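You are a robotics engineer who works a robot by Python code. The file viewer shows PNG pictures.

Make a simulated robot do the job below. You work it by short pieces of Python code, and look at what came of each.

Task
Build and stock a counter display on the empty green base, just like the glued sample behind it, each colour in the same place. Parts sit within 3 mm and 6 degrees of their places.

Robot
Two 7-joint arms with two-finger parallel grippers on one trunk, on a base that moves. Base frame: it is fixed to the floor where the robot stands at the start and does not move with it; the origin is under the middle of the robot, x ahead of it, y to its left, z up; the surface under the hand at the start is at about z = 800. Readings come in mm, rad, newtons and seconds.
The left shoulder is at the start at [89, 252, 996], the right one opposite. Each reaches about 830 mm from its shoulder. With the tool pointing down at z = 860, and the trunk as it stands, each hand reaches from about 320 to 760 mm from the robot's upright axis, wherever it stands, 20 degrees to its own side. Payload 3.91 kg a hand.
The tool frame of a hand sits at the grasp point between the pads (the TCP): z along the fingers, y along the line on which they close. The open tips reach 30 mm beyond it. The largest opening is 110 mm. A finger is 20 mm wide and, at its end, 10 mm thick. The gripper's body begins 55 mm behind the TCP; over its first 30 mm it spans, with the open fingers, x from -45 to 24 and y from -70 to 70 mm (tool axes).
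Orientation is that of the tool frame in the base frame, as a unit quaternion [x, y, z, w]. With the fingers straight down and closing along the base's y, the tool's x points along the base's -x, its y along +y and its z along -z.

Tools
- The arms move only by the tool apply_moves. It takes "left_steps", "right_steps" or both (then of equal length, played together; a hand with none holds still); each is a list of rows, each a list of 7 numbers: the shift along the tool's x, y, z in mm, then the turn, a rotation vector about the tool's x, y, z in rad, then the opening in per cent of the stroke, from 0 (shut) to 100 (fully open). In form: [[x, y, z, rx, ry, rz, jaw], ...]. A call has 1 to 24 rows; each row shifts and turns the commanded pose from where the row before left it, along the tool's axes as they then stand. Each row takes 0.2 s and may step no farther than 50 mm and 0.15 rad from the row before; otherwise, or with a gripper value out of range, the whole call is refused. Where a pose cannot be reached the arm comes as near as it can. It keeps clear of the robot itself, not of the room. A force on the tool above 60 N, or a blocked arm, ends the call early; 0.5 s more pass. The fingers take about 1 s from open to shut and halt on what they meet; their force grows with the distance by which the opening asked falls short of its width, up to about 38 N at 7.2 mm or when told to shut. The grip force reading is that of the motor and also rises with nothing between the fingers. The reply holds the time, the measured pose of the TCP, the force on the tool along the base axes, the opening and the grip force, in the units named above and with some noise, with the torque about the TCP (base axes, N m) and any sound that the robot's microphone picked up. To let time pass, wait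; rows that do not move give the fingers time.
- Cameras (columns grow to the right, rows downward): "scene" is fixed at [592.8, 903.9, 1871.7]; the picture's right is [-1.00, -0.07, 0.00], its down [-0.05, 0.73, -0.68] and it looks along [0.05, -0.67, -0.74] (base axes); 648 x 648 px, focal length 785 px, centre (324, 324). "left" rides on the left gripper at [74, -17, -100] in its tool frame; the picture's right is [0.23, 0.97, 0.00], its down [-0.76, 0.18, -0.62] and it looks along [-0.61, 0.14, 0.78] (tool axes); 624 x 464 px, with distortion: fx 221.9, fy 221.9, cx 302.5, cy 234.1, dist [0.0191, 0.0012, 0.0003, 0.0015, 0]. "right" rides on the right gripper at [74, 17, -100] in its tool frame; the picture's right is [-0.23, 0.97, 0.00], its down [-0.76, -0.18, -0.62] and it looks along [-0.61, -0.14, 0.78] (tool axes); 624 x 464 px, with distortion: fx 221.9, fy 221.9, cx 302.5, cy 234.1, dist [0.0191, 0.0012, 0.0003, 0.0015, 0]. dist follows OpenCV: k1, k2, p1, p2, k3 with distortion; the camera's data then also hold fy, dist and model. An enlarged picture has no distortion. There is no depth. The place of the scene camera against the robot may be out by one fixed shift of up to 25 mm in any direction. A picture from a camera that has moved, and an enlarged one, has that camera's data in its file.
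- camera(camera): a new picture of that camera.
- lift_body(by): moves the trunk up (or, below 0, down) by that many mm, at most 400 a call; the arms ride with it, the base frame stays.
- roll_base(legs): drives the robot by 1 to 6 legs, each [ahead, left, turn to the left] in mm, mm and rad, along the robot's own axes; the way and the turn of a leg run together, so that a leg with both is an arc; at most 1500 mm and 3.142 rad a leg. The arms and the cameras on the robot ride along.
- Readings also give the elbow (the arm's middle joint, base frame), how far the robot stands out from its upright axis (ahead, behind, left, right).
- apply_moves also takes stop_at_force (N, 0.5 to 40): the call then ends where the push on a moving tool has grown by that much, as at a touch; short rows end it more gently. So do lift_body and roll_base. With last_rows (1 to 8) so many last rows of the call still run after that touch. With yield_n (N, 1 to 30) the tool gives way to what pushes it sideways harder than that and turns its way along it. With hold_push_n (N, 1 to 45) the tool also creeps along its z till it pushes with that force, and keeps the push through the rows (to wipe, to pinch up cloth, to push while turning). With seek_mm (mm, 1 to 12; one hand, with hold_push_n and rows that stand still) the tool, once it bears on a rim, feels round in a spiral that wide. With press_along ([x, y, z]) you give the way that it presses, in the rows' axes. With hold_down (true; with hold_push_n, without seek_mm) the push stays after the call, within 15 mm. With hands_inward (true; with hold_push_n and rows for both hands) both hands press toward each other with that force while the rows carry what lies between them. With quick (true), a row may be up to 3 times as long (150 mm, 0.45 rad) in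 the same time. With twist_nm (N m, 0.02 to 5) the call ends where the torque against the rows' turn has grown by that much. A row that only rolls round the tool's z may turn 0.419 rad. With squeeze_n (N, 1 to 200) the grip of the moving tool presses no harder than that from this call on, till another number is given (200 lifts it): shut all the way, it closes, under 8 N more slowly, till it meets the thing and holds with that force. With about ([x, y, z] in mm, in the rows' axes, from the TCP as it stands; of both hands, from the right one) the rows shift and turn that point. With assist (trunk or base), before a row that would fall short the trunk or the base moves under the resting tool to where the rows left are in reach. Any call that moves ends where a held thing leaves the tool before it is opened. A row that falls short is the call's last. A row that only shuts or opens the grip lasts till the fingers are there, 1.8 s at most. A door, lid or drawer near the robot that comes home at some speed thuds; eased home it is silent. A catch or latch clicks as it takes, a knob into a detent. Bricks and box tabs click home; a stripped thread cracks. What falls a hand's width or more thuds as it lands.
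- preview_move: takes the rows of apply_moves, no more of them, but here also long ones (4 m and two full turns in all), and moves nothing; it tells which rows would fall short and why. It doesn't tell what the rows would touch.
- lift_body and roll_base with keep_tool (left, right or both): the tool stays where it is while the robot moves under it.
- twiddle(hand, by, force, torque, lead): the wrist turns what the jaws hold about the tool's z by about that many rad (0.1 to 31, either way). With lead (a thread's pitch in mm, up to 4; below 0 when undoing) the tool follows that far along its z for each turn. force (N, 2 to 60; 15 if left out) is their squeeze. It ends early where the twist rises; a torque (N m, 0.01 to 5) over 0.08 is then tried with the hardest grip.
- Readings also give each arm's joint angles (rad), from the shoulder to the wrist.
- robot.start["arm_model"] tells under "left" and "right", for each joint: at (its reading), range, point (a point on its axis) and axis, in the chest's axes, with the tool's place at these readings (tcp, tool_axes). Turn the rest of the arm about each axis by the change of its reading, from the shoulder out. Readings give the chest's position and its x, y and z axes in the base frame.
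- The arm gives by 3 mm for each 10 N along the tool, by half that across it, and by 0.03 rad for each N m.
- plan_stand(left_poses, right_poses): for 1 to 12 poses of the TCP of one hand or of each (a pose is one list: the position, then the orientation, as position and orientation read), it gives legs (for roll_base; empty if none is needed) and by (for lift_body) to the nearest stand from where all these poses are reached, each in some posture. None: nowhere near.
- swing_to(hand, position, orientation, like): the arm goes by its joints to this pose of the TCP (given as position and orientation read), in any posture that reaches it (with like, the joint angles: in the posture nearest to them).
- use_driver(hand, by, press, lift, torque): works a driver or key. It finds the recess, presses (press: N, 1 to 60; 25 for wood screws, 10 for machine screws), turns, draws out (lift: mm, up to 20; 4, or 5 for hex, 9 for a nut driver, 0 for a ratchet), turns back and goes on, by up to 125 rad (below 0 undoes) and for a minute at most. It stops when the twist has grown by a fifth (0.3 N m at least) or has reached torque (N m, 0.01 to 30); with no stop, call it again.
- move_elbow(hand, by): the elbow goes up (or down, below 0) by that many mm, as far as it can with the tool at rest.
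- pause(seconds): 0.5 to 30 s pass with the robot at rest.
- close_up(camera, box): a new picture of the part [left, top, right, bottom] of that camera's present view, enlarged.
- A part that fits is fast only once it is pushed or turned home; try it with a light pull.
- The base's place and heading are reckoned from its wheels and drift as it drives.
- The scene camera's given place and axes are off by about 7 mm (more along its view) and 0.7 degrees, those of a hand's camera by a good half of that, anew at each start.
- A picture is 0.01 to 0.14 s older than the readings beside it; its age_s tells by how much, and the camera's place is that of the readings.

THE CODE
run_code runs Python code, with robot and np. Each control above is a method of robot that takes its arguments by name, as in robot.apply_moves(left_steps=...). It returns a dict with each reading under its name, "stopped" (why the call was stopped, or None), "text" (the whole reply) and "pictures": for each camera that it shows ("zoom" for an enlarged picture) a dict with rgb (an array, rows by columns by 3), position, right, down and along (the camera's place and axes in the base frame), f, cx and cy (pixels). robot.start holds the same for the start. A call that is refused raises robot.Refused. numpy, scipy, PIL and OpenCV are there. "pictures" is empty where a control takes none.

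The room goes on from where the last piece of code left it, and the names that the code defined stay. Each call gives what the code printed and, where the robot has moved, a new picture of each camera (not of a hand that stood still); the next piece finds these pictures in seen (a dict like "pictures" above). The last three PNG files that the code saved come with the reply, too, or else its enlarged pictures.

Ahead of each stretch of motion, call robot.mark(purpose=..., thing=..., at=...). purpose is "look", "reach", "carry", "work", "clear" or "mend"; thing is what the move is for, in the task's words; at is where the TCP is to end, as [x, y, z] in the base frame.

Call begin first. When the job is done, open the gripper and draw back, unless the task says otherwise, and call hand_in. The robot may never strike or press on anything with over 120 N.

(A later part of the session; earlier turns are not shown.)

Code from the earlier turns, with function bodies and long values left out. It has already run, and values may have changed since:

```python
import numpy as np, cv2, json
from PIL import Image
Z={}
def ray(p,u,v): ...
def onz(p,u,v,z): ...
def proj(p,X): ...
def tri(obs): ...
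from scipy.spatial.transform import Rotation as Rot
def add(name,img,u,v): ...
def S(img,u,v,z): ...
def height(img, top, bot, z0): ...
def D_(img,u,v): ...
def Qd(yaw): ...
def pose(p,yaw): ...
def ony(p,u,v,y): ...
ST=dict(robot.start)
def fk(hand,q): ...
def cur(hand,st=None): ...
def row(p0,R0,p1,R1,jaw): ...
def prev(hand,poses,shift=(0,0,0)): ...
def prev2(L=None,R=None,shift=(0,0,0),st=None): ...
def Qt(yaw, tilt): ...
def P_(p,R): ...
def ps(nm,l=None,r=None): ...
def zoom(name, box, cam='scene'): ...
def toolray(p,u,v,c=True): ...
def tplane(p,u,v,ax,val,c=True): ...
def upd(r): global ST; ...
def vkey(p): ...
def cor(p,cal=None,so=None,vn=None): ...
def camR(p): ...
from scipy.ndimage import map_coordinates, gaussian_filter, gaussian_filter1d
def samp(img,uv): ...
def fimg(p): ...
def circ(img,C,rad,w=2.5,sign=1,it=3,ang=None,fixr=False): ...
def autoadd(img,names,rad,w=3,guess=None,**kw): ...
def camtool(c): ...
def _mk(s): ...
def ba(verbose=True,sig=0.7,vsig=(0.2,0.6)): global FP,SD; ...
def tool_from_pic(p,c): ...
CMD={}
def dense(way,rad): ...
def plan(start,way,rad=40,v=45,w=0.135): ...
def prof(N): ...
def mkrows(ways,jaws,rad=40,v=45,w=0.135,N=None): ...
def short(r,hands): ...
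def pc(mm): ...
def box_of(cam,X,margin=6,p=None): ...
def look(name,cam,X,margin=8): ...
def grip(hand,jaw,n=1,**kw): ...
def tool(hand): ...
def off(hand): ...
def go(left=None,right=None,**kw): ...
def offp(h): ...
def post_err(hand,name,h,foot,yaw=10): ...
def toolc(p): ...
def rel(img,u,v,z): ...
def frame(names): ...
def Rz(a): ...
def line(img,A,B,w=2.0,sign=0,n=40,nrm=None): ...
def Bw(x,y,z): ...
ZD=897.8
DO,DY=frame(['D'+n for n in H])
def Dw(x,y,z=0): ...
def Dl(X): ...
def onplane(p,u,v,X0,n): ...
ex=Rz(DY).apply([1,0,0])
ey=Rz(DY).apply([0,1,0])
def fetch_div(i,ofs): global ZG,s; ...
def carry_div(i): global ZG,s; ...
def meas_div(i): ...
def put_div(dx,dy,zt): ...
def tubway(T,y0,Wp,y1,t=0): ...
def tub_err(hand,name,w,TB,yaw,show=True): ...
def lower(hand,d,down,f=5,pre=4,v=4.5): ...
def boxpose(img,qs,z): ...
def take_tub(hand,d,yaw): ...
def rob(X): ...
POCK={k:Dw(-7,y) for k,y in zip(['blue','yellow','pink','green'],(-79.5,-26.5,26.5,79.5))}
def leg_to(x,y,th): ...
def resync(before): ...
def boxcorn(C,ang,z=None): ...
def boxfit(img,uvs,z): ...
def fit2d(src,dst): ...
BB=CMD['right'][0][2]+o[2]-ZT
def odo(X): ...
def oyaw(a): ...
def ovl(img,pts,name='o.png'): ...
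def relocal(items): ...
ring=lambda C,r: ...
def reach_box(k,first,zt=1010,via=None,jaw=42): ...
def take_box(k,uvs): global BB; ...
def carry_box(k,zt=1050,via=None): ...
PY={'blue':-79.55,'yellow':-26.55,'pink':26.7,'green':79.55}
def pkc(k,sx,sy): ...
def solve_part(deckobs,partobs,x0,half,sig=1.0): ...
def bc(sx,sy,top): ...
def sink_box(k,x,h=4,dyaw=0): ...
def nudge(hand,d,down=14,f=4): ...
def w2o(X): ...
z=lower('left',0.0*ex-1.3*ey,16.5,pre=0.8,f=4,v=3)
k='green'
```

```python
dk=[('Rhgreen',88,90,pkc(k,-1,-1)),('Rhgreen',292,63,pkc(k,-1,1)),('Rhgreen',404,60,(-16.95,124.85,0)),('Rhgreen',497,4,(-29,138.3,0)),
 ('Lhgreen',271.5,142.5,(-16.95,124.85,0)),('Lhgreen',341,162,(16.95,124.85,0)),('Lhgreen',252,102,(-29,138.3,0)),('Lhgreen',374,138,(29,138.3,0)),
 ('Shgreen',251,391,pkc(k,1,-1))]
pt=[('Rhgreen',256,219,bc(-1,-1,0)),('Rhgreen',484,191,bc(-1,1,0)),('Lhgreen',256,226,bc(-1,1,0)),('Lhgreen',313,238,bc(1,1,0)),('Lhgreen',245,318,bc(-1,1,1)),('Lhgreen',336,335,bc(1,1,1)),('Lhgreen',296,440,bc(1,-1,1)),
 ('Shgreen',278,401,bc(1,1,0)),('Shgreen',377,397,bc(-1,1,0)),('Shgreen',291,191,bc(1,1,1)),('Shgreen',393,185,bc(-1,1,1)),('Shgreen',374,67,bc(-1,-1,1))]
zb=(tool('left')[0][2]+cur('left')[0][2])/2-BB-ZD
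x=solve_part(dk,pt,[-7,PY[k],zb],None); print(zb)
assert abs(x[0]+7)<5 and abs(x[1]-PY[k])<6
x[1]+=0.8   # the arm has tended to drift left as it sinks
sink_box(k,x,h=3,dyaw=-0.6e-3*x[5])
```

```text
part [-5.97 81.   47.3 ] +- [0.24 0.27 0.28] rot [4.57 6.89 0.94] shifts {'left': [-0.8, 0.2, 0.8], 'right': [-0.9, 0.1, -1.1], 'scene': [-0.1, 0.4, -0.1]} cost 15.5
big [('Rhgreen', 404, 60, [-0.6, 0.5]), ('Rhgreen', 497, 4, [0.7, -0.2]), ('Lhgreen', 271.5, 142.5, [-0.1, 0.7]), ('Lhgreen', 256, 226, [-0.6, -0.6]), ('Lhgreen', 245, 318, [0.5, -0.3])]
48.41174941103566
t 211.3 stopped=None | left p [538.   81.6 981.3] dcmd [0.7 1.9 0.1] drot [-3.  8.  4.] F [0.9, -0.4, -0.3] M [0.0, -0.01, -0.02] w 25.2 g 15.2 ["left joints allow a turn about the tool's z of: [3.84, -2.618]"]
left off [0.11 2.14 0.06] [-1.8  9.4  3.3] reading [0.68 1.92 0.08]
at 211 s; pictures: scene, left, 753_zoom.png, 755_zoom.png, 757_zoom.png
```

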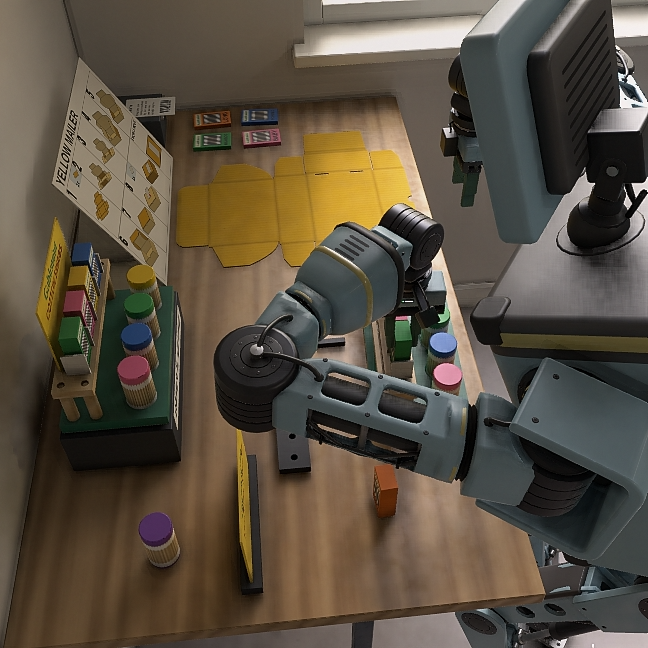

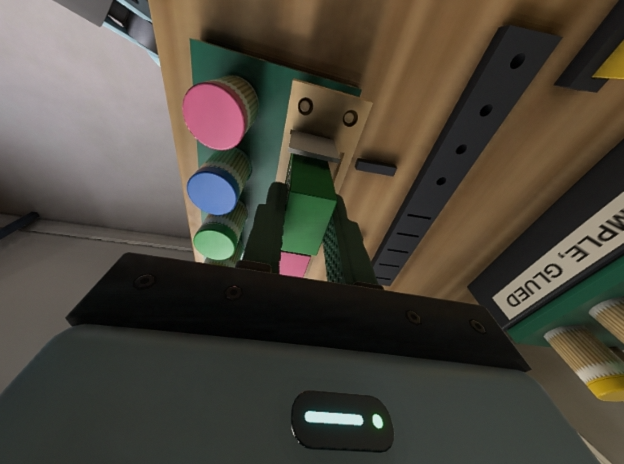

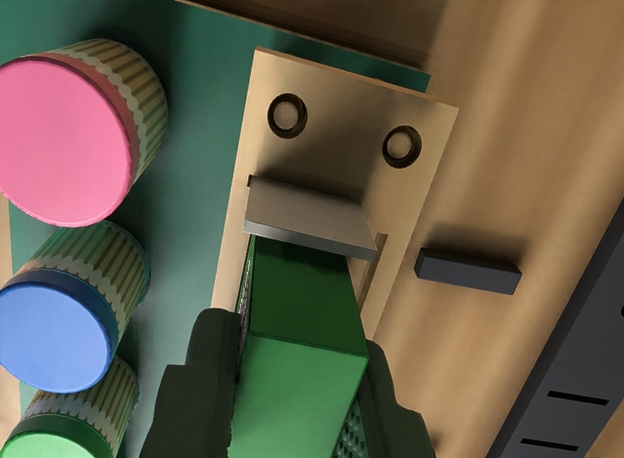

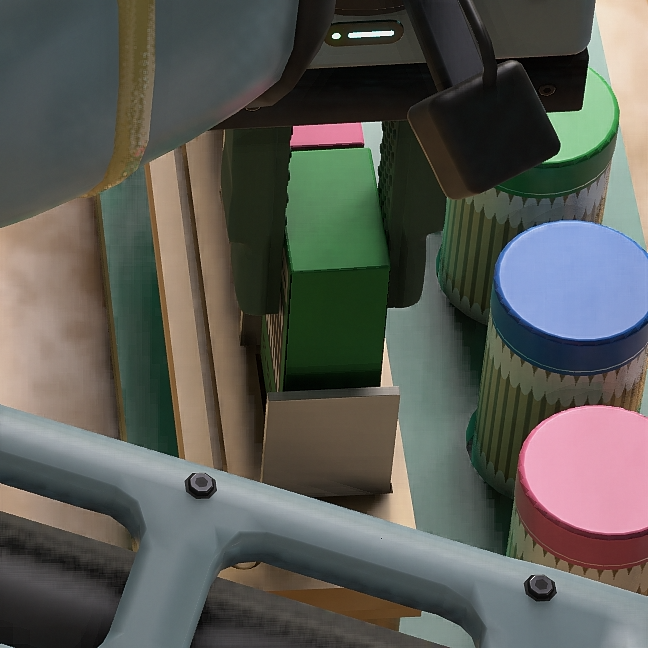

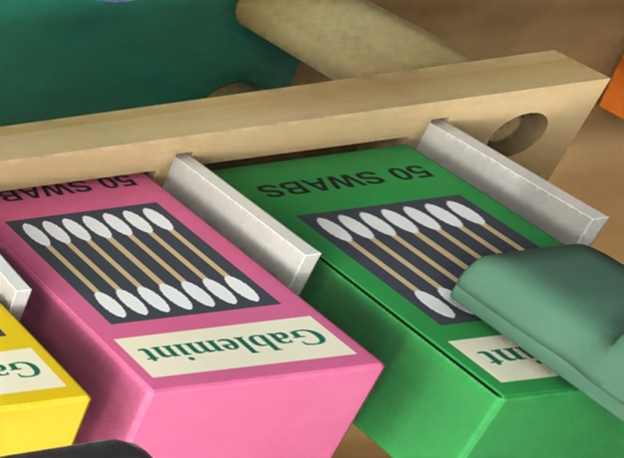

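```python
im=Z['Rigreen']['rgb']; Image.fromarray(cv2.resize(im[105:215,170:470],None,fx=3,fy=3,interpolation=cv2.INTER_CUBIC)).save('a.png')
dk=[('Rigreen',204,164,pkc(k,-1,-1)),('Rigreen',407,137,pkc(k,-1,1)),('Rigreen',518,134,(-16.95,124.85,0)),('Rigreen',609,77,(-29,138.3,0)),
 ('Ligreen',287.5,115.5,(-16.95,124.85,0)),('Ligreen',402,146.5,(16.95,124.85,0)),('Ligreen',255,50,(-29,138.3,0)),('Ligreen',459,108,(29,138.3,0)),
 ('Sigreen',392,492,(-24.45,107.7,0))]
pt=[('Rigreen',215,171,bc(-1,-1,0)),('Rigreen',411,145,bc(-1,1,0)),('Ligreen',246,333,bc(-1,1,1)),('Ligreen',369,357,bc(1,1,1)),
 ('Sigreen',290,271,bc(1,1,1)),('Sigreen',389,266,bc(-1,1,1)),('Sigreen',371,148,bc(-1,-1,1))]
zb=(tool('left')[0][2]+cur('left')[0][2])/2-BB-ZD
x=solve_part(dk,pt,[-7,PY[k],zb],None); print(zb)
```

```text
part [-7.31 79.82  1.88] +- [0.35 0.39 0.37] rot [ 4.12  4.95 -2.72] shifts {'left': [-1.3, 0.2, 0.2], 'right': [-0.8, 0.8, -1.9], 'scene': [0.3, 0.7, -0.1]} cost 14.8
big [('Rigreen', 518, 134, [-0.5, 0.4]), ('Rigreen', 609, 77, [1.3, 0.1]), ('Ligreen', 287.5, 115.5, [-0.1, 0.7]), ('Ligreen', 402, 146.5, [-0.2, 0.6])]
1.7741436285784857
at 211 s; pictures: a.png
```

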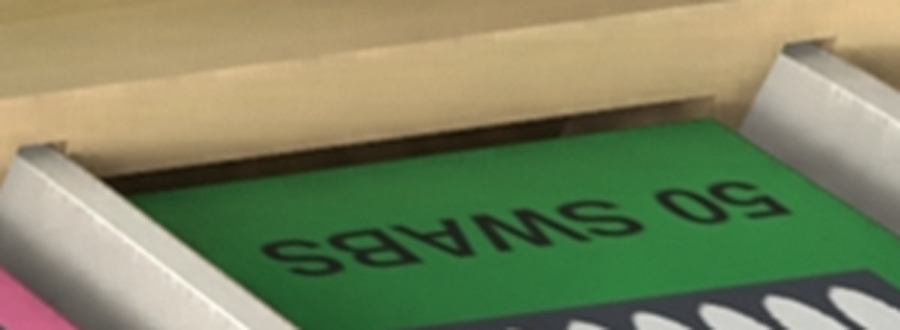

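```python
z=lower('left',0.15*ex,15.5,pre=1,f=4,v=3); print('box bottom vs deck top',z-BB-ZD)
look('Rj'+k,'right',[POCK[k],POCK[k]+[0,0,20]],22)
zoom('Lhd',[500,0,624,110],'left')
look('Shd','scene',[[769,220,937],[734,420,937],[734,420,815],[769,220,815]],15)
```

```text
t 213.2 stopped=stopped in row 7 (left hand): the force on the tool changed by as much as was asked; the commanded pose now lies on the row's line, as far along as the tool got | left p [538.3  82.  968.3] dcmd [0.8 2.3 2.6] drot [-2. 10.  4.] F [-0.5, 0.4, 1.5] M [0.0, -0.03, 0.03] w 25.2 g 14.5 ["left joints allow a turn about the tool's z of: [3.84, -2.094]", "stopped in row 7 (left hand): the force on the tool changed by as much as was asked; the commanded pose now lies on the row's line, as far along as the tool got"]
left off [-0.14  2.08  0.44] [-1.6  8.6  4.9] reading [ 0.83  2.3  -0.65]
box bottom vs deck top -10.672491190717551
at 213 s; pictures: scene, left, 766_zoom.png, 767_zoom.png, 769_zoom.png
```

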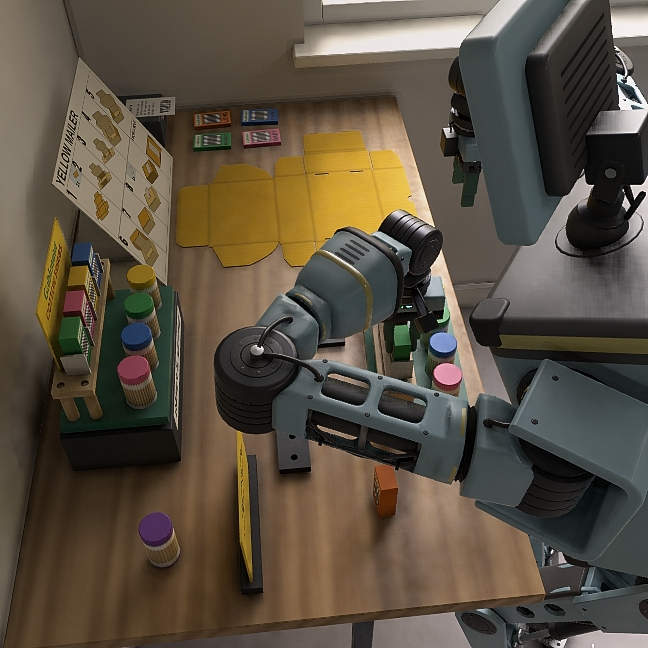

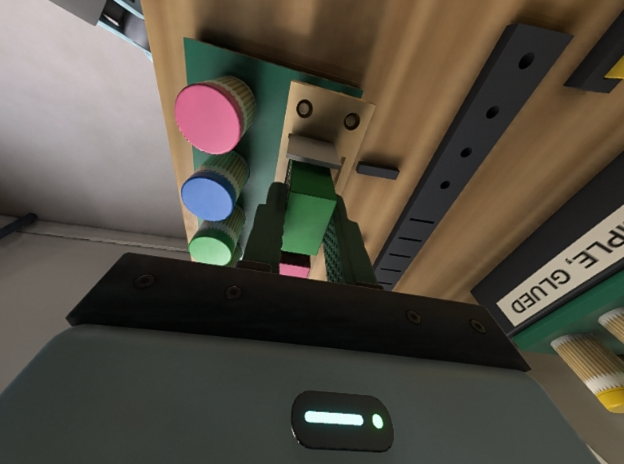

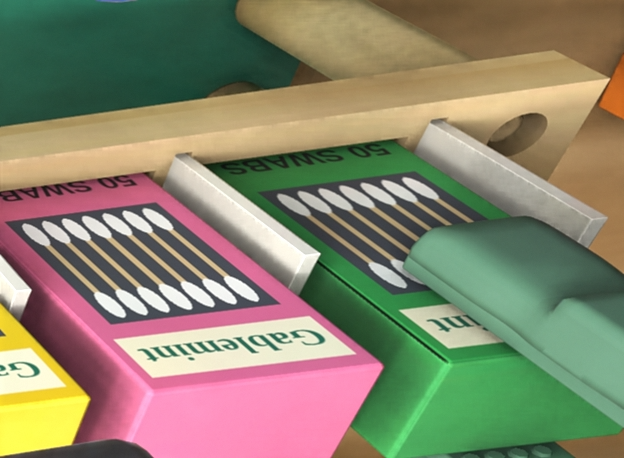

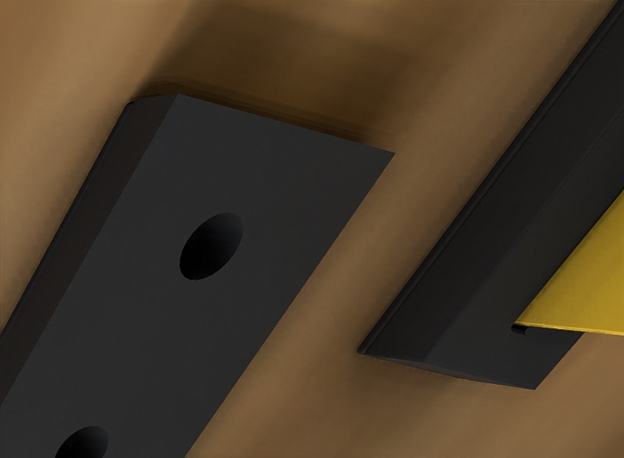

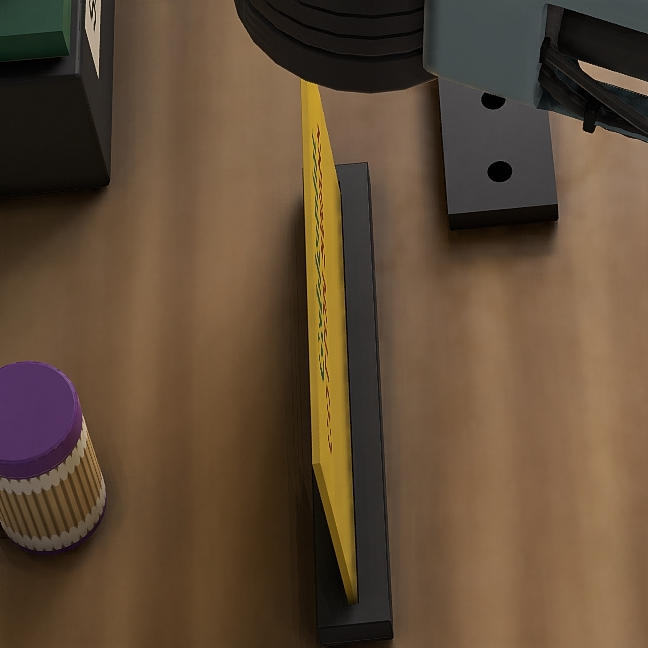

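```python
X1,e1=tri([(cor(Z['Lhd']),516,324),(cor(Z['L36b']),199,348),(cor(Z['header']),284,168)]); print('right foot',X1,e1)
X2,e2=tri([(cor(Z['Lhd']),535,390),(cor(Z['L36b']),203,360)]); print('stand corner',X2,e2)
print('stand top corner',tri([(cor(Z['Lhd']),422,364),(cor(Z['header']),310,161)]))
for zz in (818,820,822): print(zz,[S('Shd',*uv,zz) for uv in [(358,602),(350,604)]])
HT=937.0
tp=[S('Shd',316.5,463,HT),S('header',249.5,36.5,HT)]; print('top',tp,np.linalg.norm(tp[0]-tp[1]))
HC=np.mean(tp,0); HY=np.degrees(np.arctan2(*(tp[0]-tp[1])[1::-1])); print(HC,HY)
```

```text
right foot [762.33 217.9  820.17] [2.241859044566769, 1.5109882327292963, 3.4989983951621295]
stand corner [768.31 211.15 826.15] [1.791760312668975, 1.7917603126690669]
stand top corner (array([752.57, 207.34, 816.25]), [0.43672984934593795, 0.43672984934566794])
818 [array([728.22, 416.65, 818.  ]), array([731.35, 417.72, 818.  ])]
820 [array([727.94, 417.54, 820.  ]), array([731.06, 418.6 , 820.  ])]
822 [array([727.66, 418.43, 822.  ]), array([730.77, 419.48, 822.  ])]
top [array([734.17, 416.73, 937.  ]), array([768.96, 220.76, 937.  ])] 199.03552998341024
[751.56 318.74 937.  ] 100.06497290135096
at 213 s; pictures: none, as the robot has not moved
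```

```python
robot.mark(purpose='clear',thing='green box',at=(CMD['left'][0]+[0,0,50]).tolist())
grip('left',pc(42))
HG=np.array([747.2,318.0,HT+2]); hg=odo(HG); Rh=Qd(oyaw(HY-180))
robot.mark(purpose='reach',thing='header',at=hg.tolist())
c,R0=CMD['left']
go(left=[(np.r_[c[:2],1022],R0),(np.r_[hg[:2]-[0,1],1022],Rh),(np.r_[hg[:2]-[0,1],980],Rh)],jl=lambda p,s: pc(42) if s<1.05 else pc(24),rad=[25,38],v=44)
offp('left')
zoom('L50a',[230,0,420,141],'left');zoom('L50b',[230,130,420,271],'left')
```

```text
t 213.8 stopped=None | left p [538.2  82.  968.2] dcmd [ 0.7  2.3 -0.7] drot [-2. 10.  4.] F [0.7, 0.7, -0.7] M [-0.05, 0.01, -0.03] w 42.1 g 0.0 ["left joints allow a turn about the tool's z of: [3.84, -2.094]"]
t 216.5 stopped=None | left p [750.5 327.9 979.4] dcmd [ 0.3  2.  -0.6] drot [-3.  3.  3.] F [0.5, -0.8, -1.0] M [0.0, 0.02, 0.0] w 23.7 g 0.1 ["left joints allow a turn about the tool's z of: [2.793, -2.967]"]
left off [-0.22  4.7   0.52] [-2.6  2.   4.5] reading [ 0.32  1.95 -0.6 ]
at 216 s; pictures: scene, left, 775_zoom.png, 776_zoom.png
```

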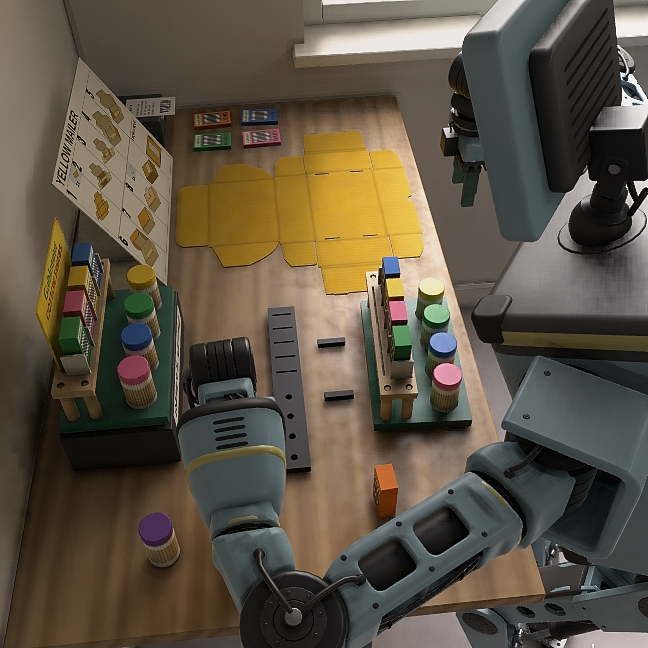

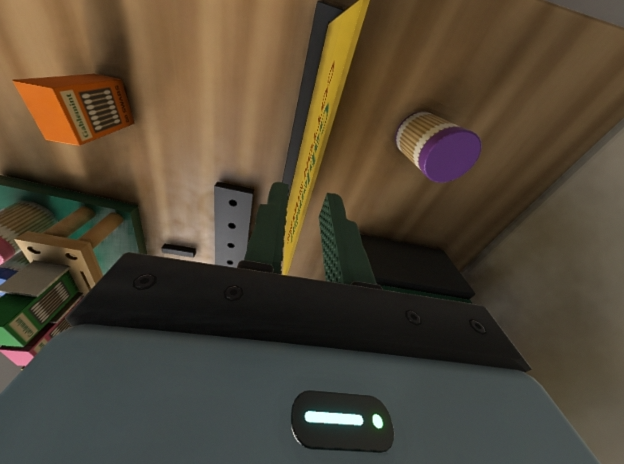

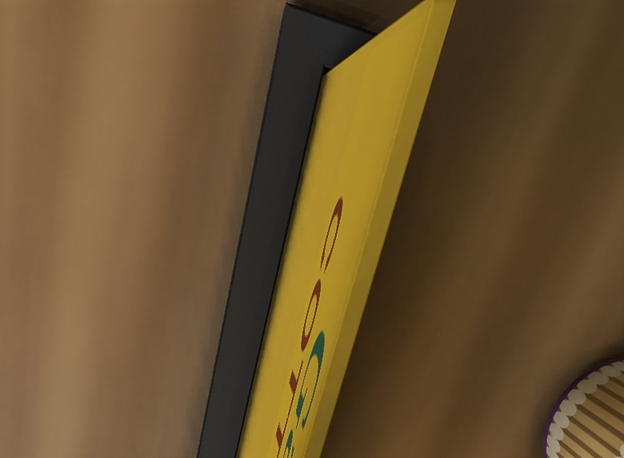

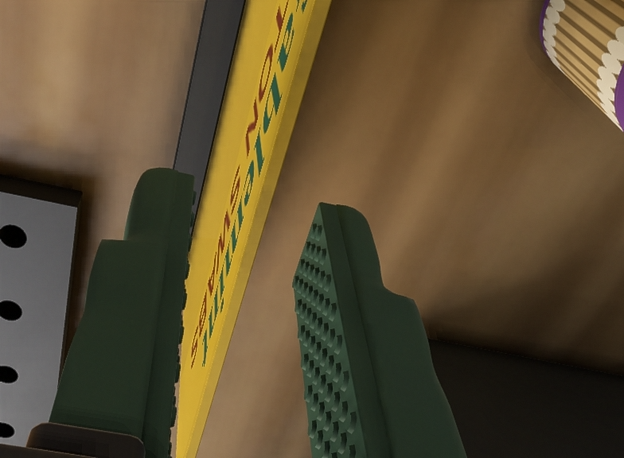

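```python
T=toolc(Z['L50a']); Ry=Rz(HY-90)
def Hl(X): return Ry.inv().apply(np.array(X)-T[0])
qa,qb=cor(Z['L50a']),cor(Z['L50b'])
print('tool',T[0],(T[1]*Qd(HY-180).inv()).as_rotvec()*1e3)
print('top back edge',[Hl(onz(qa,*uv,HT)) for uv in [(456,0),(321,457)]],[Hl(onz(qb,*uv,HT)) for uv in [(331,0),(195,457)]])
print('top front corner',Hl(onz(qa,432,0,HT)))
for zz in (818,820): print('foot',[Hl(onz(qa,*uv,zz)) for uv in [(326,74),(239,457)]],Hl(onz(qb,189,250,zz)))
ex2=Ry.apply([1,0,0]);ey2=Ry.apply([0,1,0])
def Hw(x,y,z): return np.r_[(T[0]+x*ex2+y*ey2)[:2],z]
print(line('L50a',Hw(6,30,HT),Hw(6,85,HT),w=2.5,sign=-1,nrm=ex2),line('L50b',Hw(6,-70,HT),Hw(6,30,HT),w=2.5,sign=-1,nrm=ex2))
```

```text
tool [747.03 321.7  980.52] [-2.61  2.06  4.46]
top back edge [array([  5.67,  97.23, -43.52]), array([  5.69,  35.96, -43.52])] [array([  5.47,  43.08, -43.52]), array([  5.1 , -83.93, -43.52])]
top front corner [  2.51  96.48 -43.52]
foot [array([  -1.01,   97.07, -162.52]), array([  -0.89,   -1.66, -162.52])] [  -1.98  -89.66 -162.52]
foot [array([  -1.15,   96.89, -160.52]), array([  -1.03,   -1.09, -160.52])] [  -2.12  -88.41 -160.52]
(array([-0.63, -0.46]), 1.0) (array([-1.13, -0.65]), 1.0)
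at 216 s; pictures: none, as the robot has not moved
```

```python
c,R0=CMD['left']; Rg=Rot.from_rotvec([0.002,-0.002,-0.007])*R0
tg=c+0.3*ex2-2.9*ey2; tg[2]=HT+2
go(left=[(tg+[0,0,30],Rg),(tg,Rg)],rad=6,v=18)
o=offp('left'); grip('left',0,squeeze_n=30); o=(o+offp('left'))/2
assert 0.5<ST['left_grip_width']<5
ZHG=CMD['left'][0][2]+o[2]; print('tcp above top edge',ZHG-HT)
zoom('L51a',[230,0,420,141],'left');zoom('L51b',[230,130,420,271],'left')
HS=Dw(19.87,0.8); hs=odo(HS); Rp=Qd(oyaw(DY-90))
print(prev2([(CMD['left'][0]+[0,0,140],Rg),(np.r_[hs[:2]+[60,20],1085],Rp),(np.r_[hs[:2],1060],Rp),(np.r_[hs[:2],1020],Rp)]))
```

```text
t 217.7 stopped=None | left p [750.3 323.6 938.1] dcmd [-0.7  0.5 -0.9] drot [-5.  2.  3.] F [0.1, -0.3, 0.2] M [-0.02, -0.02, 0.02] w 23.7 g 0.0 ["left joints allow a turn about the tool's z of: [2.793, -2.967]"]
left off [-1.63  2.36 -0.59] [-3.7  5.6  3.5] reading [-0.68  0.46 -0.9 ]
t 218.9 stopped=None | left p [749.4 323.2 939.3] dcmd [-1.6  0.1  0.3] drot [3. 5. 3.] F [0.9, -0.6, -0.3] M [0.0, -0.05, 0.03] w 2.1 g 31.8 ["left joints allow a turn about the tool's z of: [2.793, -2.967]"]
left off [-0.12  1.88  0.57] [3.4 3.8 3.9] reading [-1.58  0.06  0.3 ]
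tcp above top edge 1.8457232428448833
every row is in reach
at 219 s; pictures: scene, left, 783_zoom.png, 784_zoom.png
```

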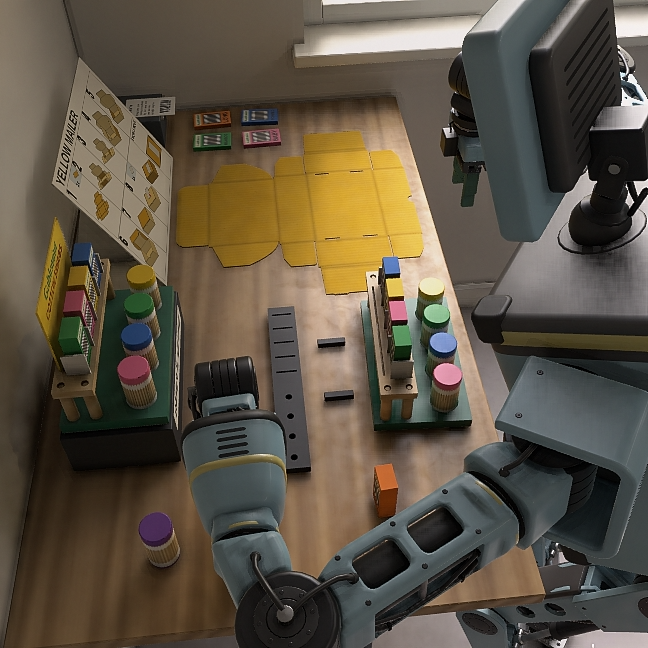

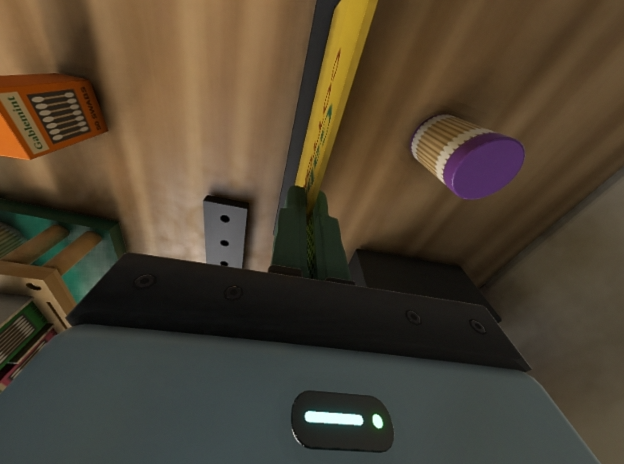

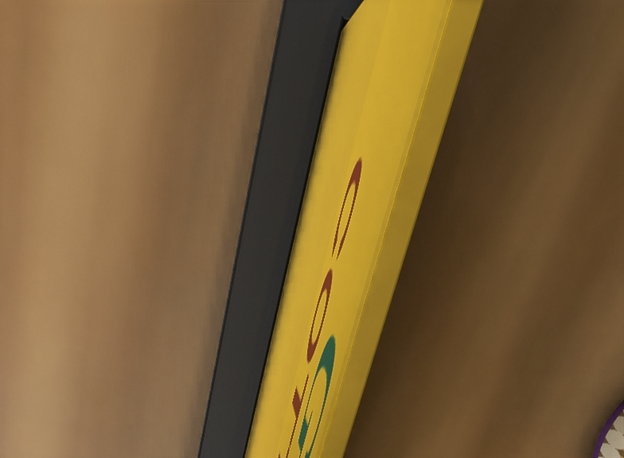

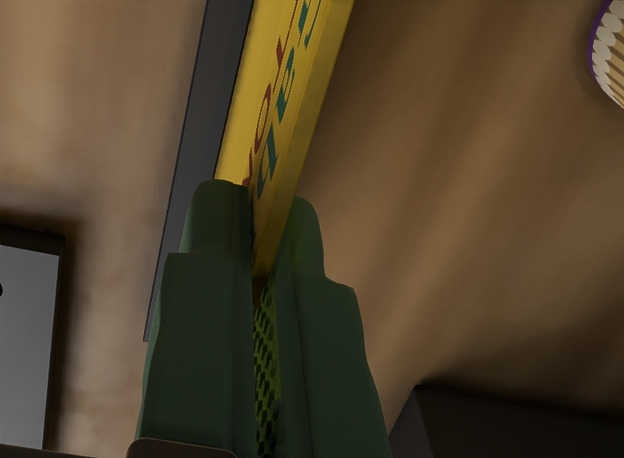

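```python
robot.mark(purpose='carry',thing='header',at=[hs[0],hs[1],1024])
c=CMD['left'][0]; t2=hs[:2]-[0.3,1.8]
go(left=[(c+[0,0,128],Rg),(np.r_[t2+[55,25],1068],Rp),(np.r_[t2,1064],Rp),(np.r_[t2,1042],Rp)],rad=[85,40,12],v=36)
offp('left')
zoom('L52a',[270,0,410,104],'left');zoom('L52b',[230,100,420,241],'left')
look('S52','scene',[Dw(20,100,0),Dw(20,100,30),Dw(20,60,0),Dw(0,125,0)],15)
```

```text
t 222.6 stopped=None | left p [ 578.     6.  1043.3] dcmd [3.  0.8 1.3] drot [1. 7. 0.] F [0.1, 0.6, -1.1] M [0.04, 0.01, 0.02] w 2.0 g 32.0 ["left joints allow a turn about the tool's z of: [3.491, -2.443]"]
left off [0.53 1.42 1.64] [ 1.4  6.2 -0.8] reading [3.03 0.76 1.3 ]
at 223 s; pictures: scene, left, 790_zoom.png, 791_zoom.png, 793_zoom.png
```

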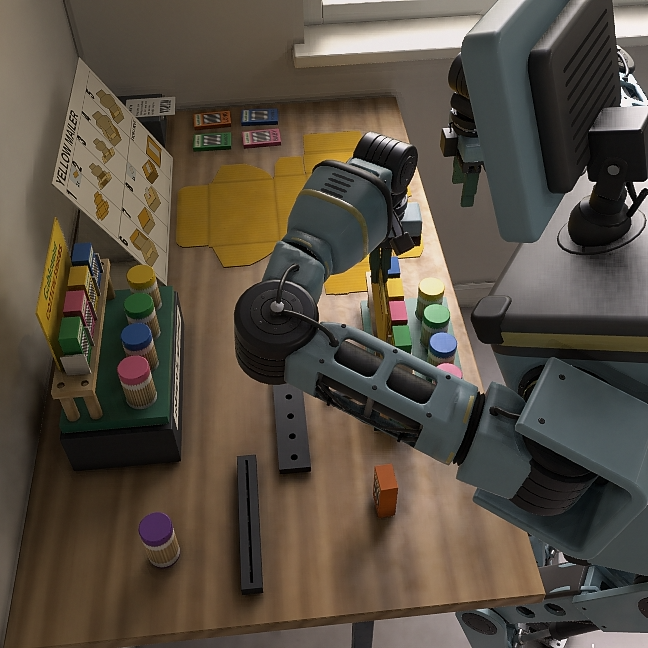

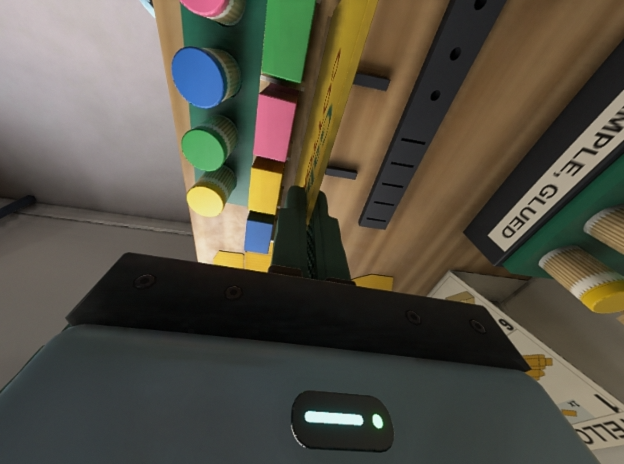

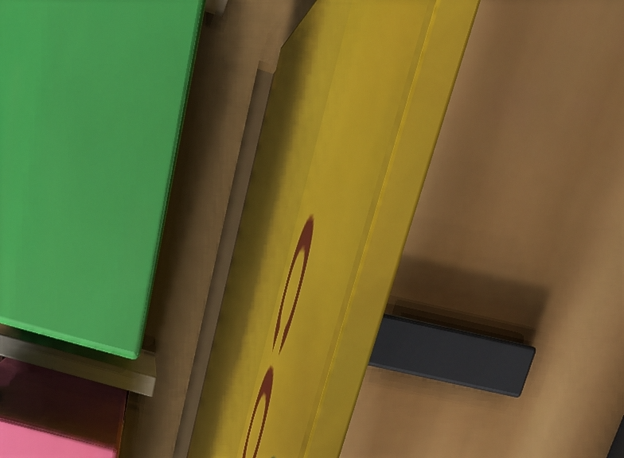

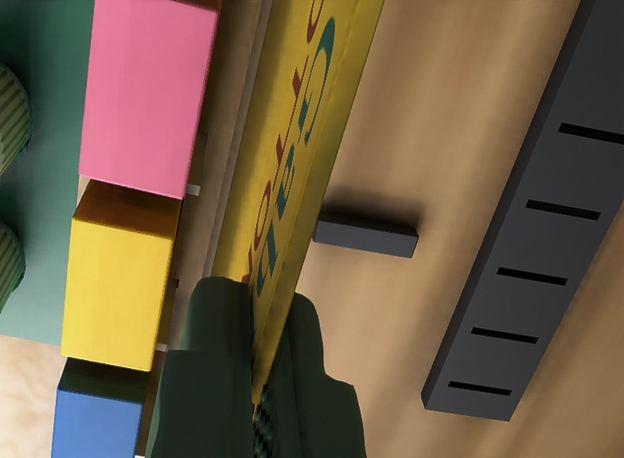

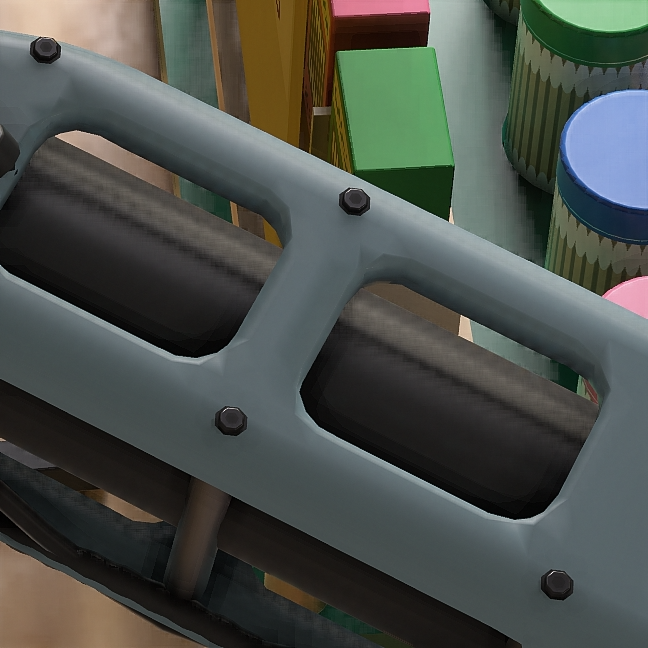

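```python
zoom('L52c',[290,0,394,77],'left')
im=Z['L52c']['rgb']; Image.fromarray(cv2.resize(np.clip(im[20:180,190:350].astype(float)*2.2,0,255).astype(np.uint8),None,fx=5,fy=5,interpolation=cv2.INTER_CUBIC)).save('a.png')
look('R52','right',[Dw(20,-100,0),Dw(20,-100,30),Dw(0,-125,0)],15)
look('S52b','scene',[Dw(20,-100,0),Dw(20,-100,120),Dw(20,100,130)],15)
Image.fromarray(Z['R52']['rgb']).save('b.png');Image.fromarray(Z['S52b']['rgb']).save('c.png')
T=toolc(Z['L52a']); print('tool',Dl(T[0]),(T[1]*Qd(DY-90).inv()).as_rotvec()*1e3)
```

```text
tool [ 20.05   0.39 145.84] [ 1.46  6.22 -0.76]
at 223 s; pictures: a.png, b.png, c.png
```

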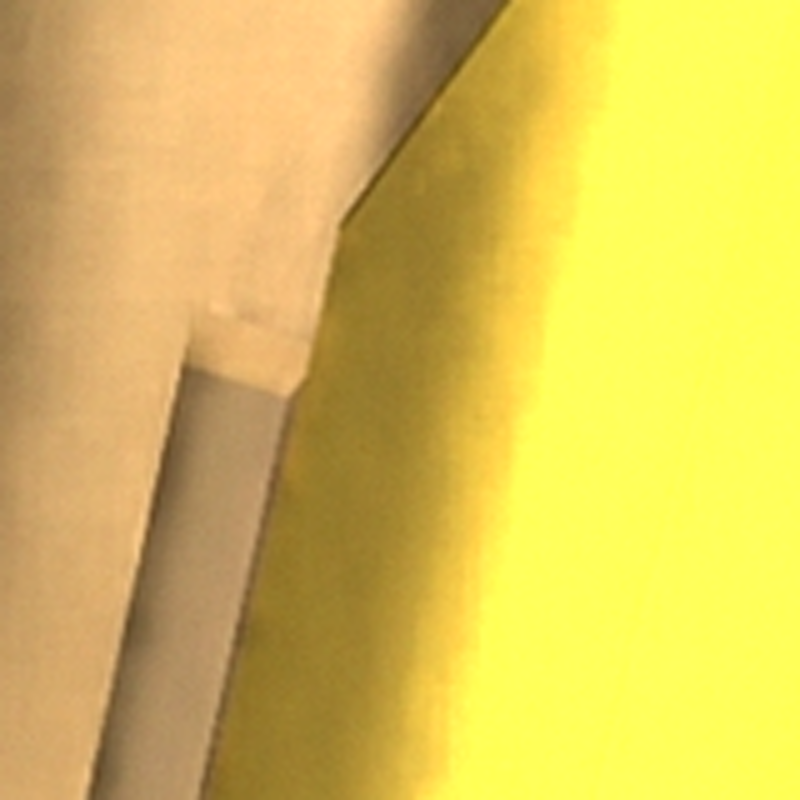

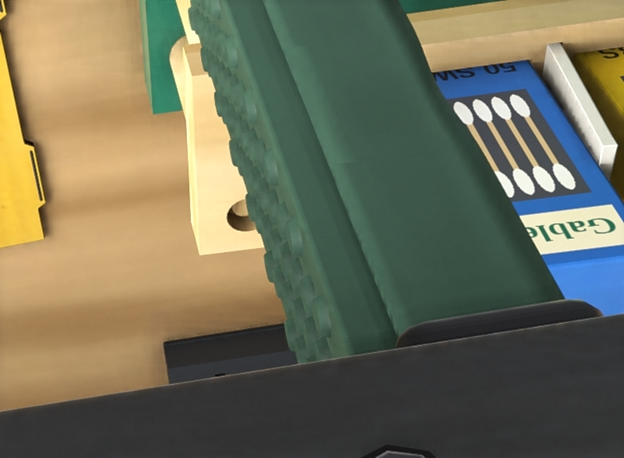

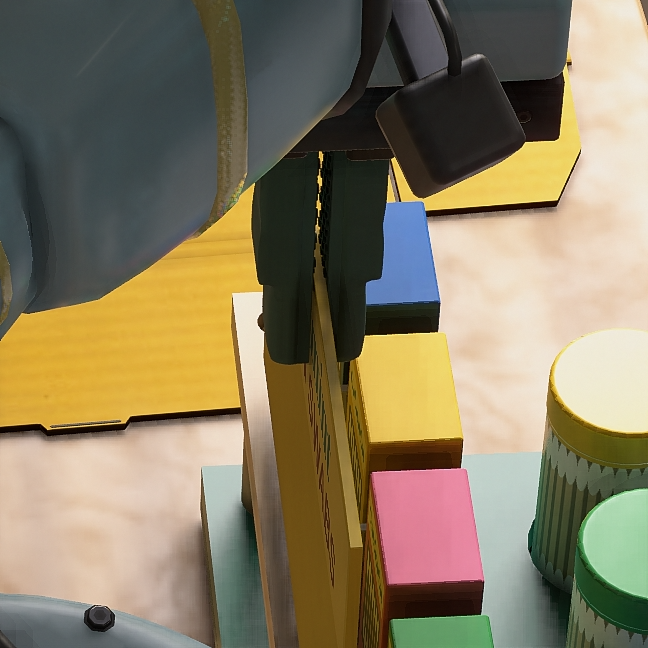

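```python
zoom('samp',[25,290,125,400])
q=cor(Z['L52c']); print('slot corner',Dl(onz(q,229,81,ZD)),'floor corner',Dl(onz(q,227,93,ZD-10)),Dl(onz(q,247,99.5,ZD-10)))
for zz in (10,14,18): print('header corner',zz,Dl(onz(q,258,65.6,ZD+zz)))
for im,y0,y1 in (('L52c',65,95),('L52a',45,95),('L52b',-25,35)):
    print(im,'slot front',line(im,Dw(18.18,y0),Dw(18.18,y1),w=2,sign=-1,nrm=ex))
def yline(img,A,B,w,nrm):
    I=Z[img]['rgb'].astype(np.float32); Y=((I[...,0]+I[...,1])/2-I[...,2])/(I.sum(-1)/3+10)*100
    Z['_t']=dict(Z[img]); Z['_t']['f32']=gaussian_filter(np.repeat(Y[...,None],3,2),(0.8,0.8,0)); return line('_t',A,B,w=w,sign=1,nrm=nrm)
for im,y0,y1 in (('L52c',65,95),('L52a',45,95),('L52b',-25,35)):
    print(im,'header foot',yline(im,Dw(18.4,y0,14),Dw(18.4,y1,14),3,ex), 'top back edge',yline(im,Dw(21.5,max(y0,0)-10,144),Dw(21.5,y1-10,144),3,-ex))
```

```text
slot corner [ 15.47 101.45   0.  ] floor corner [ 16.11 101.42 -10.  ] [ 18.96 101.42 -10.  ]
header corner 10 [ 18.02 102.44  10.  ]
header corner 14 [ 17.74 101.94  14.  ]
header corner 18 [ 17.47 101.44  18.  ]
L52c slot front (array([0.04, 0.09]), 1.0)
L52a slot front (array([0.01, 0.11]), 1.0)
L52b slot front (array([-0.24, -0.03]), 0.975)
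L52c header foot (array([-0.97, -0.92]), 1.0) top back edge (array([-0.24, -0.15]), 1.0)
L52a header foot (array([-1.05, -0.96]), 1.0) top back edge (array([-0.11, -0.17]), 1.0)
L52b header foot (array([-1.24, -1.1 ]), 1.0) top back edge (array([-0.31, -0.3 ]), 0.6052631578947368)
at 223 s; pictures: 800_zoom.png
```

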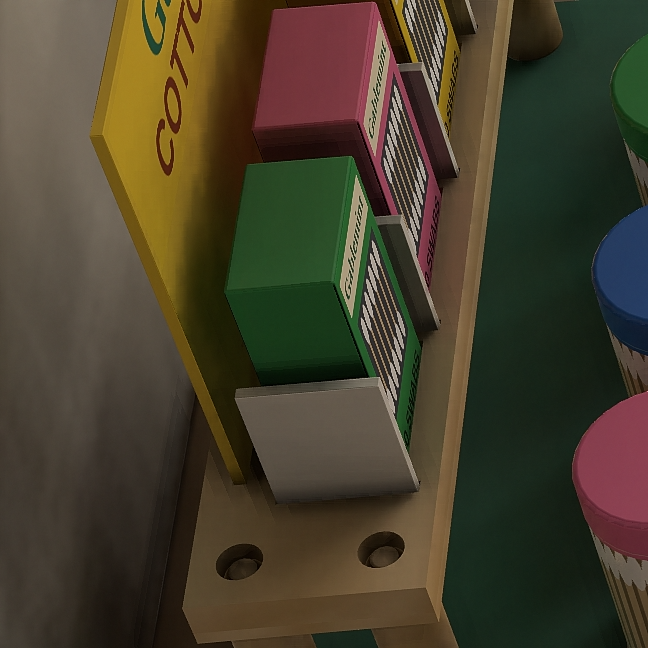

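```python
q=cor(Z['samp'])
for zz in (985,990,995,1000):
    a=circ('samp',onz(q,240,563,zz),5.65,w=1.5);b=circ('samp',onz(q,381,551,zz),5.65,w=1.5)
    print(zz,np.linalg.norm(a[0]-b[0]).round(2),'header',height('samp',(98,136),(240,484),zz)[1][2]-zz,'divider',height('samp',(379,387),(419,491),zz)[1][2]-zz)
for im,y0,y1 in (('L52c',65,95),('L52a',45,95),('L52b',-25,35)):
    print(im,'slot front',line(im,Dw(15.6,y0),Dw(15.6,y1),w=1.3,sign=-1,nrm=ex))
q=cor(Z['S52b']); print('scene: header top left corner',[Dl(onz(q,*uv,ZD+144)) for uv in [(349,547),(361,546)]],'deck corner',Dl(onz(q,232,293,ZD)))
print('scene header back foot edge',[Dl(onz(q,*uv,ZD+14)) for uv in [(266,360),(298,647)]])
```

```text
985 34.05 header 125.0357502489046 divider 39.852618061282556
990 33.85 header 124.32791274290275 divider 39.62700916366748
995 33.66 header 123.62007523690113 divider 39.401400266052406
1000 33.47 header 122.9122377308995 divider 39.17579136843733
L52c slot front (array([-0.29, -0.23]), 1.0)
L52a slot front (array([-0.32, -0.25]), 1.0)
L52b slot front (array([-0.47, -0.37]), 1.0)
scene: header top left corner [array([ 24.47, 102.82, 144.  ]), array([ 21.56, 102.66, 144.  ])] deck corner [  29.07 -136.98    0.  ]
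scene header back foot edge [array([ 23.15, -93.88,  14.  ]), array([24.24, 17.95, 14.  ])]
at 223 s; pictures: none, as the robot has not moved
```

```python
c,R0=CMD['left']; d=-2.0*ex-1.3*ey
go(left=[(c+d+[0,0,-1.5],R0),(c+d+[0,0,-5.5],R0)],rad=0.7,v=3)
offp('left')
zoom('L53c',[290,0,394,77],'left');zoom('L53b',[230,100,420,241],'left')
im=Z['L53c']['rgb']; Image.fromarray(cv2.resize(np.clip(im[0:160,190:350].astype(float)*2.2,0,255).astype(np.uint8),None,fx=5,fy=5,interpolation=cv2.INTER_CUBIC)).save('a.png')
T=toolc(Z['L53c']); print('tool',Dl(T[0]),(T[1]*Qd(DY-90).inv()).as_rotvec()*1e3)
zf=(Dl(T[0])[2]+cur('left')[0][2]-ZD)/2-1.85-135+2.5; print('chamfer start above deck',zf)
for im,y0,y1 in (('L53c',65,95),('L53b',-25,35)):
    print(im,'foot',yline(im,Dw(17,y0,zf),Dw(17,y1,zf),3,ex))
```

```text
t 223.7 stopped=None | left p [ 575.8    4.5 1036.9] dcmd [2.7 0.8 0.4] drot [2. 6. 0.] F [0.0, 0.0, -1.0] M [-0.01, 0.01, -0.01] w 2.0 g 31.8 ["left joints allow a turn about the tool's z of: [3.491, -2.443]"]
left off [1.66 2.92 0.91] [ 1.1  4.2 -0.8] reading [2.65 0.8  0.4 ]
tool [ 19.36   0.45 139.61] [ 1.18  4.17 -0.78]
chamfer start above deck 5.004745750444869
L53c foot (array([0.38, 0.42]), 1.0)
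L53b foot (array([-0.26, -0.04]), 0.8)
at 224 s; pictures: scene, left, a.png
```

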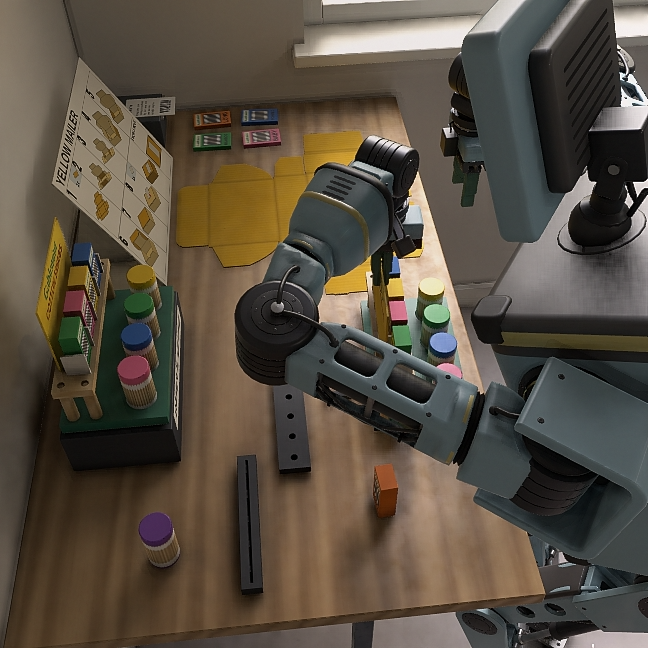

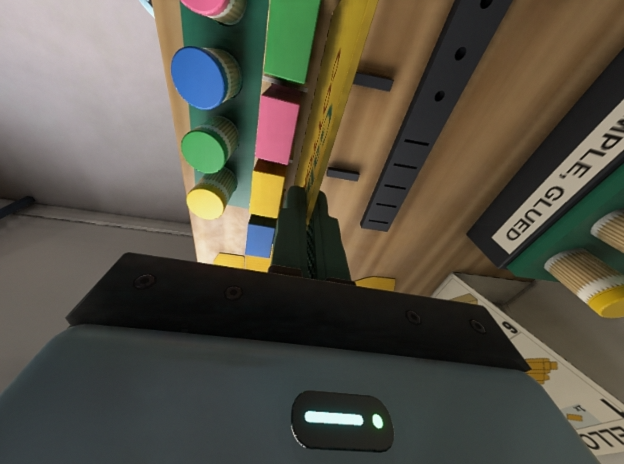

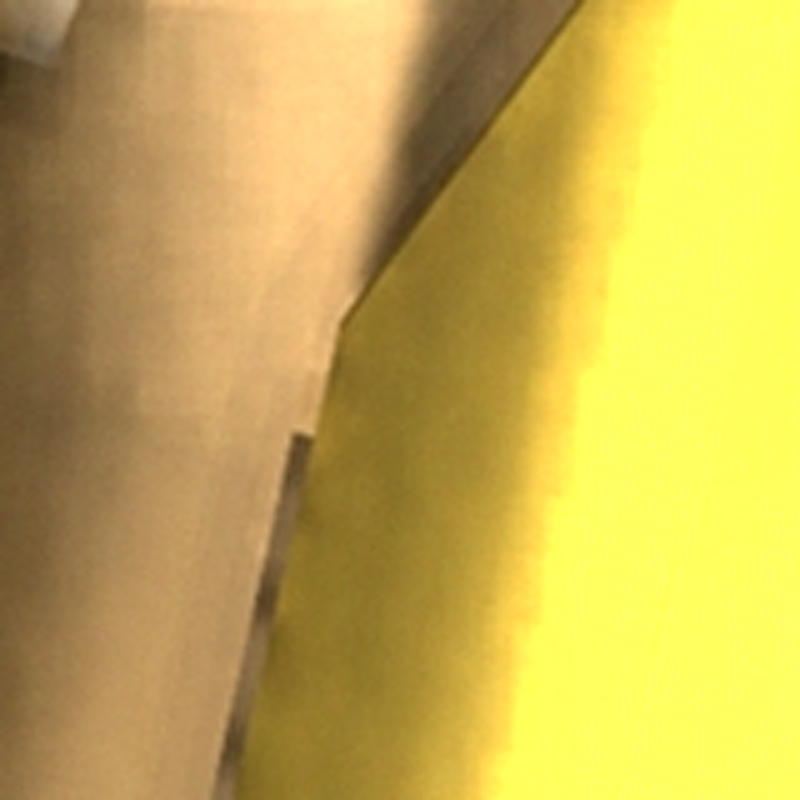

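```python
q=cor(Z['L53c']); print('slot floor end',Dl(onz(q,248.8,86.6,ZD-10)),'as rim',Dl(onz(q,248.8,86.6,ZD)),'rim end',Dl(onz(q,250,74.4,ZD)),'header corner',Dl(onz(q,258.2,65,ZD+zf)))
for im,y0,y1 in (('L53c',65,95),('L53b',-25,35)):
    print(im,'slot front',line(im,Dw(16.3,y0),Dw(16.3,y1),w=1.0,sign=-1,nrm=ex))
```

```text
slot floor end [ 18.   101.95 -10.  ] as rim [ 17.31 100.8    0.  ] rim end [ 17.12 101.9    0.  ] header corner [ 17.52 102.33   5.  ]
L53c slot front (array([0.87, 0.9 ]), 1.0)
L53b slot front (array([0.68, 0.85]), 1.0)
at 224 s; pictures: none, as the robot has not moved
```

```python
import inspect
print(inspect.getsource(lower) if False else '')
print(CMD['left'][0])
robot.mark(purpose='carry', thing='header', at=[float(CMD['left'][0][0]), float(CMD['left'][0][1]), 1024.6])
z=lower('left', 0.0*ex-1.0*ey, 16.5, pre=0.8, f=5, v=3)
print(z)
```

```text
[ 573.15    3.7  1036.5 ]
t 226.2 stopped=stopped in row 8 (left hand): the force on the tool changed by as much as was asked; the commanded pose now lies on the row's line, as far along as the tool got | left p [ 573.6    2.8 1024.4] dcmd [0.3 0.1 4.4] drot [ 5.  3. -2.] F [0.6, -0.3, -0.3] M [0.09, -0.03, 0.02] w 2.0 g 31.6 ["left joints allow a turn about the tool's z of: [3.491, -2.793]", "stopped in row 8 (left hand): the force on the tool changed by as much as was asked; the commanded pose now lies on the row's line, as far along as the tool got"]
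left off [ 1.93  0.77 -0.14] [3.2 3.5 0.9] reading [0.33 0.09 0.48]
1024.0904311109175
at 226 s; pictures: scene, left
```

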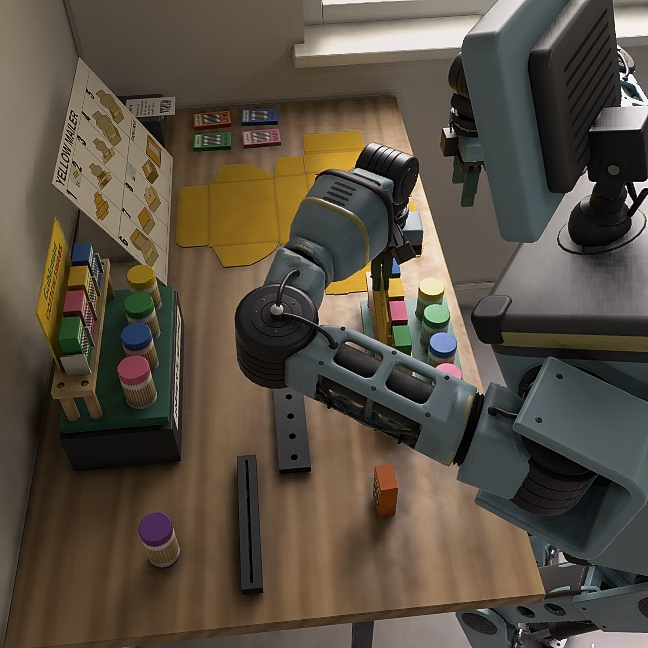

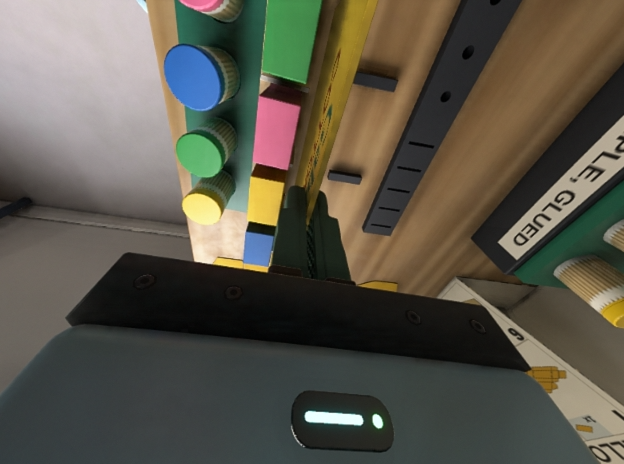

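```python
zoom('a',[270,0,400,97],'left')
zoom('b',[200,0,420,260],'left')
```

```text
at 226 s; pictures: 813_zoom.png, 814_zoom.png
```

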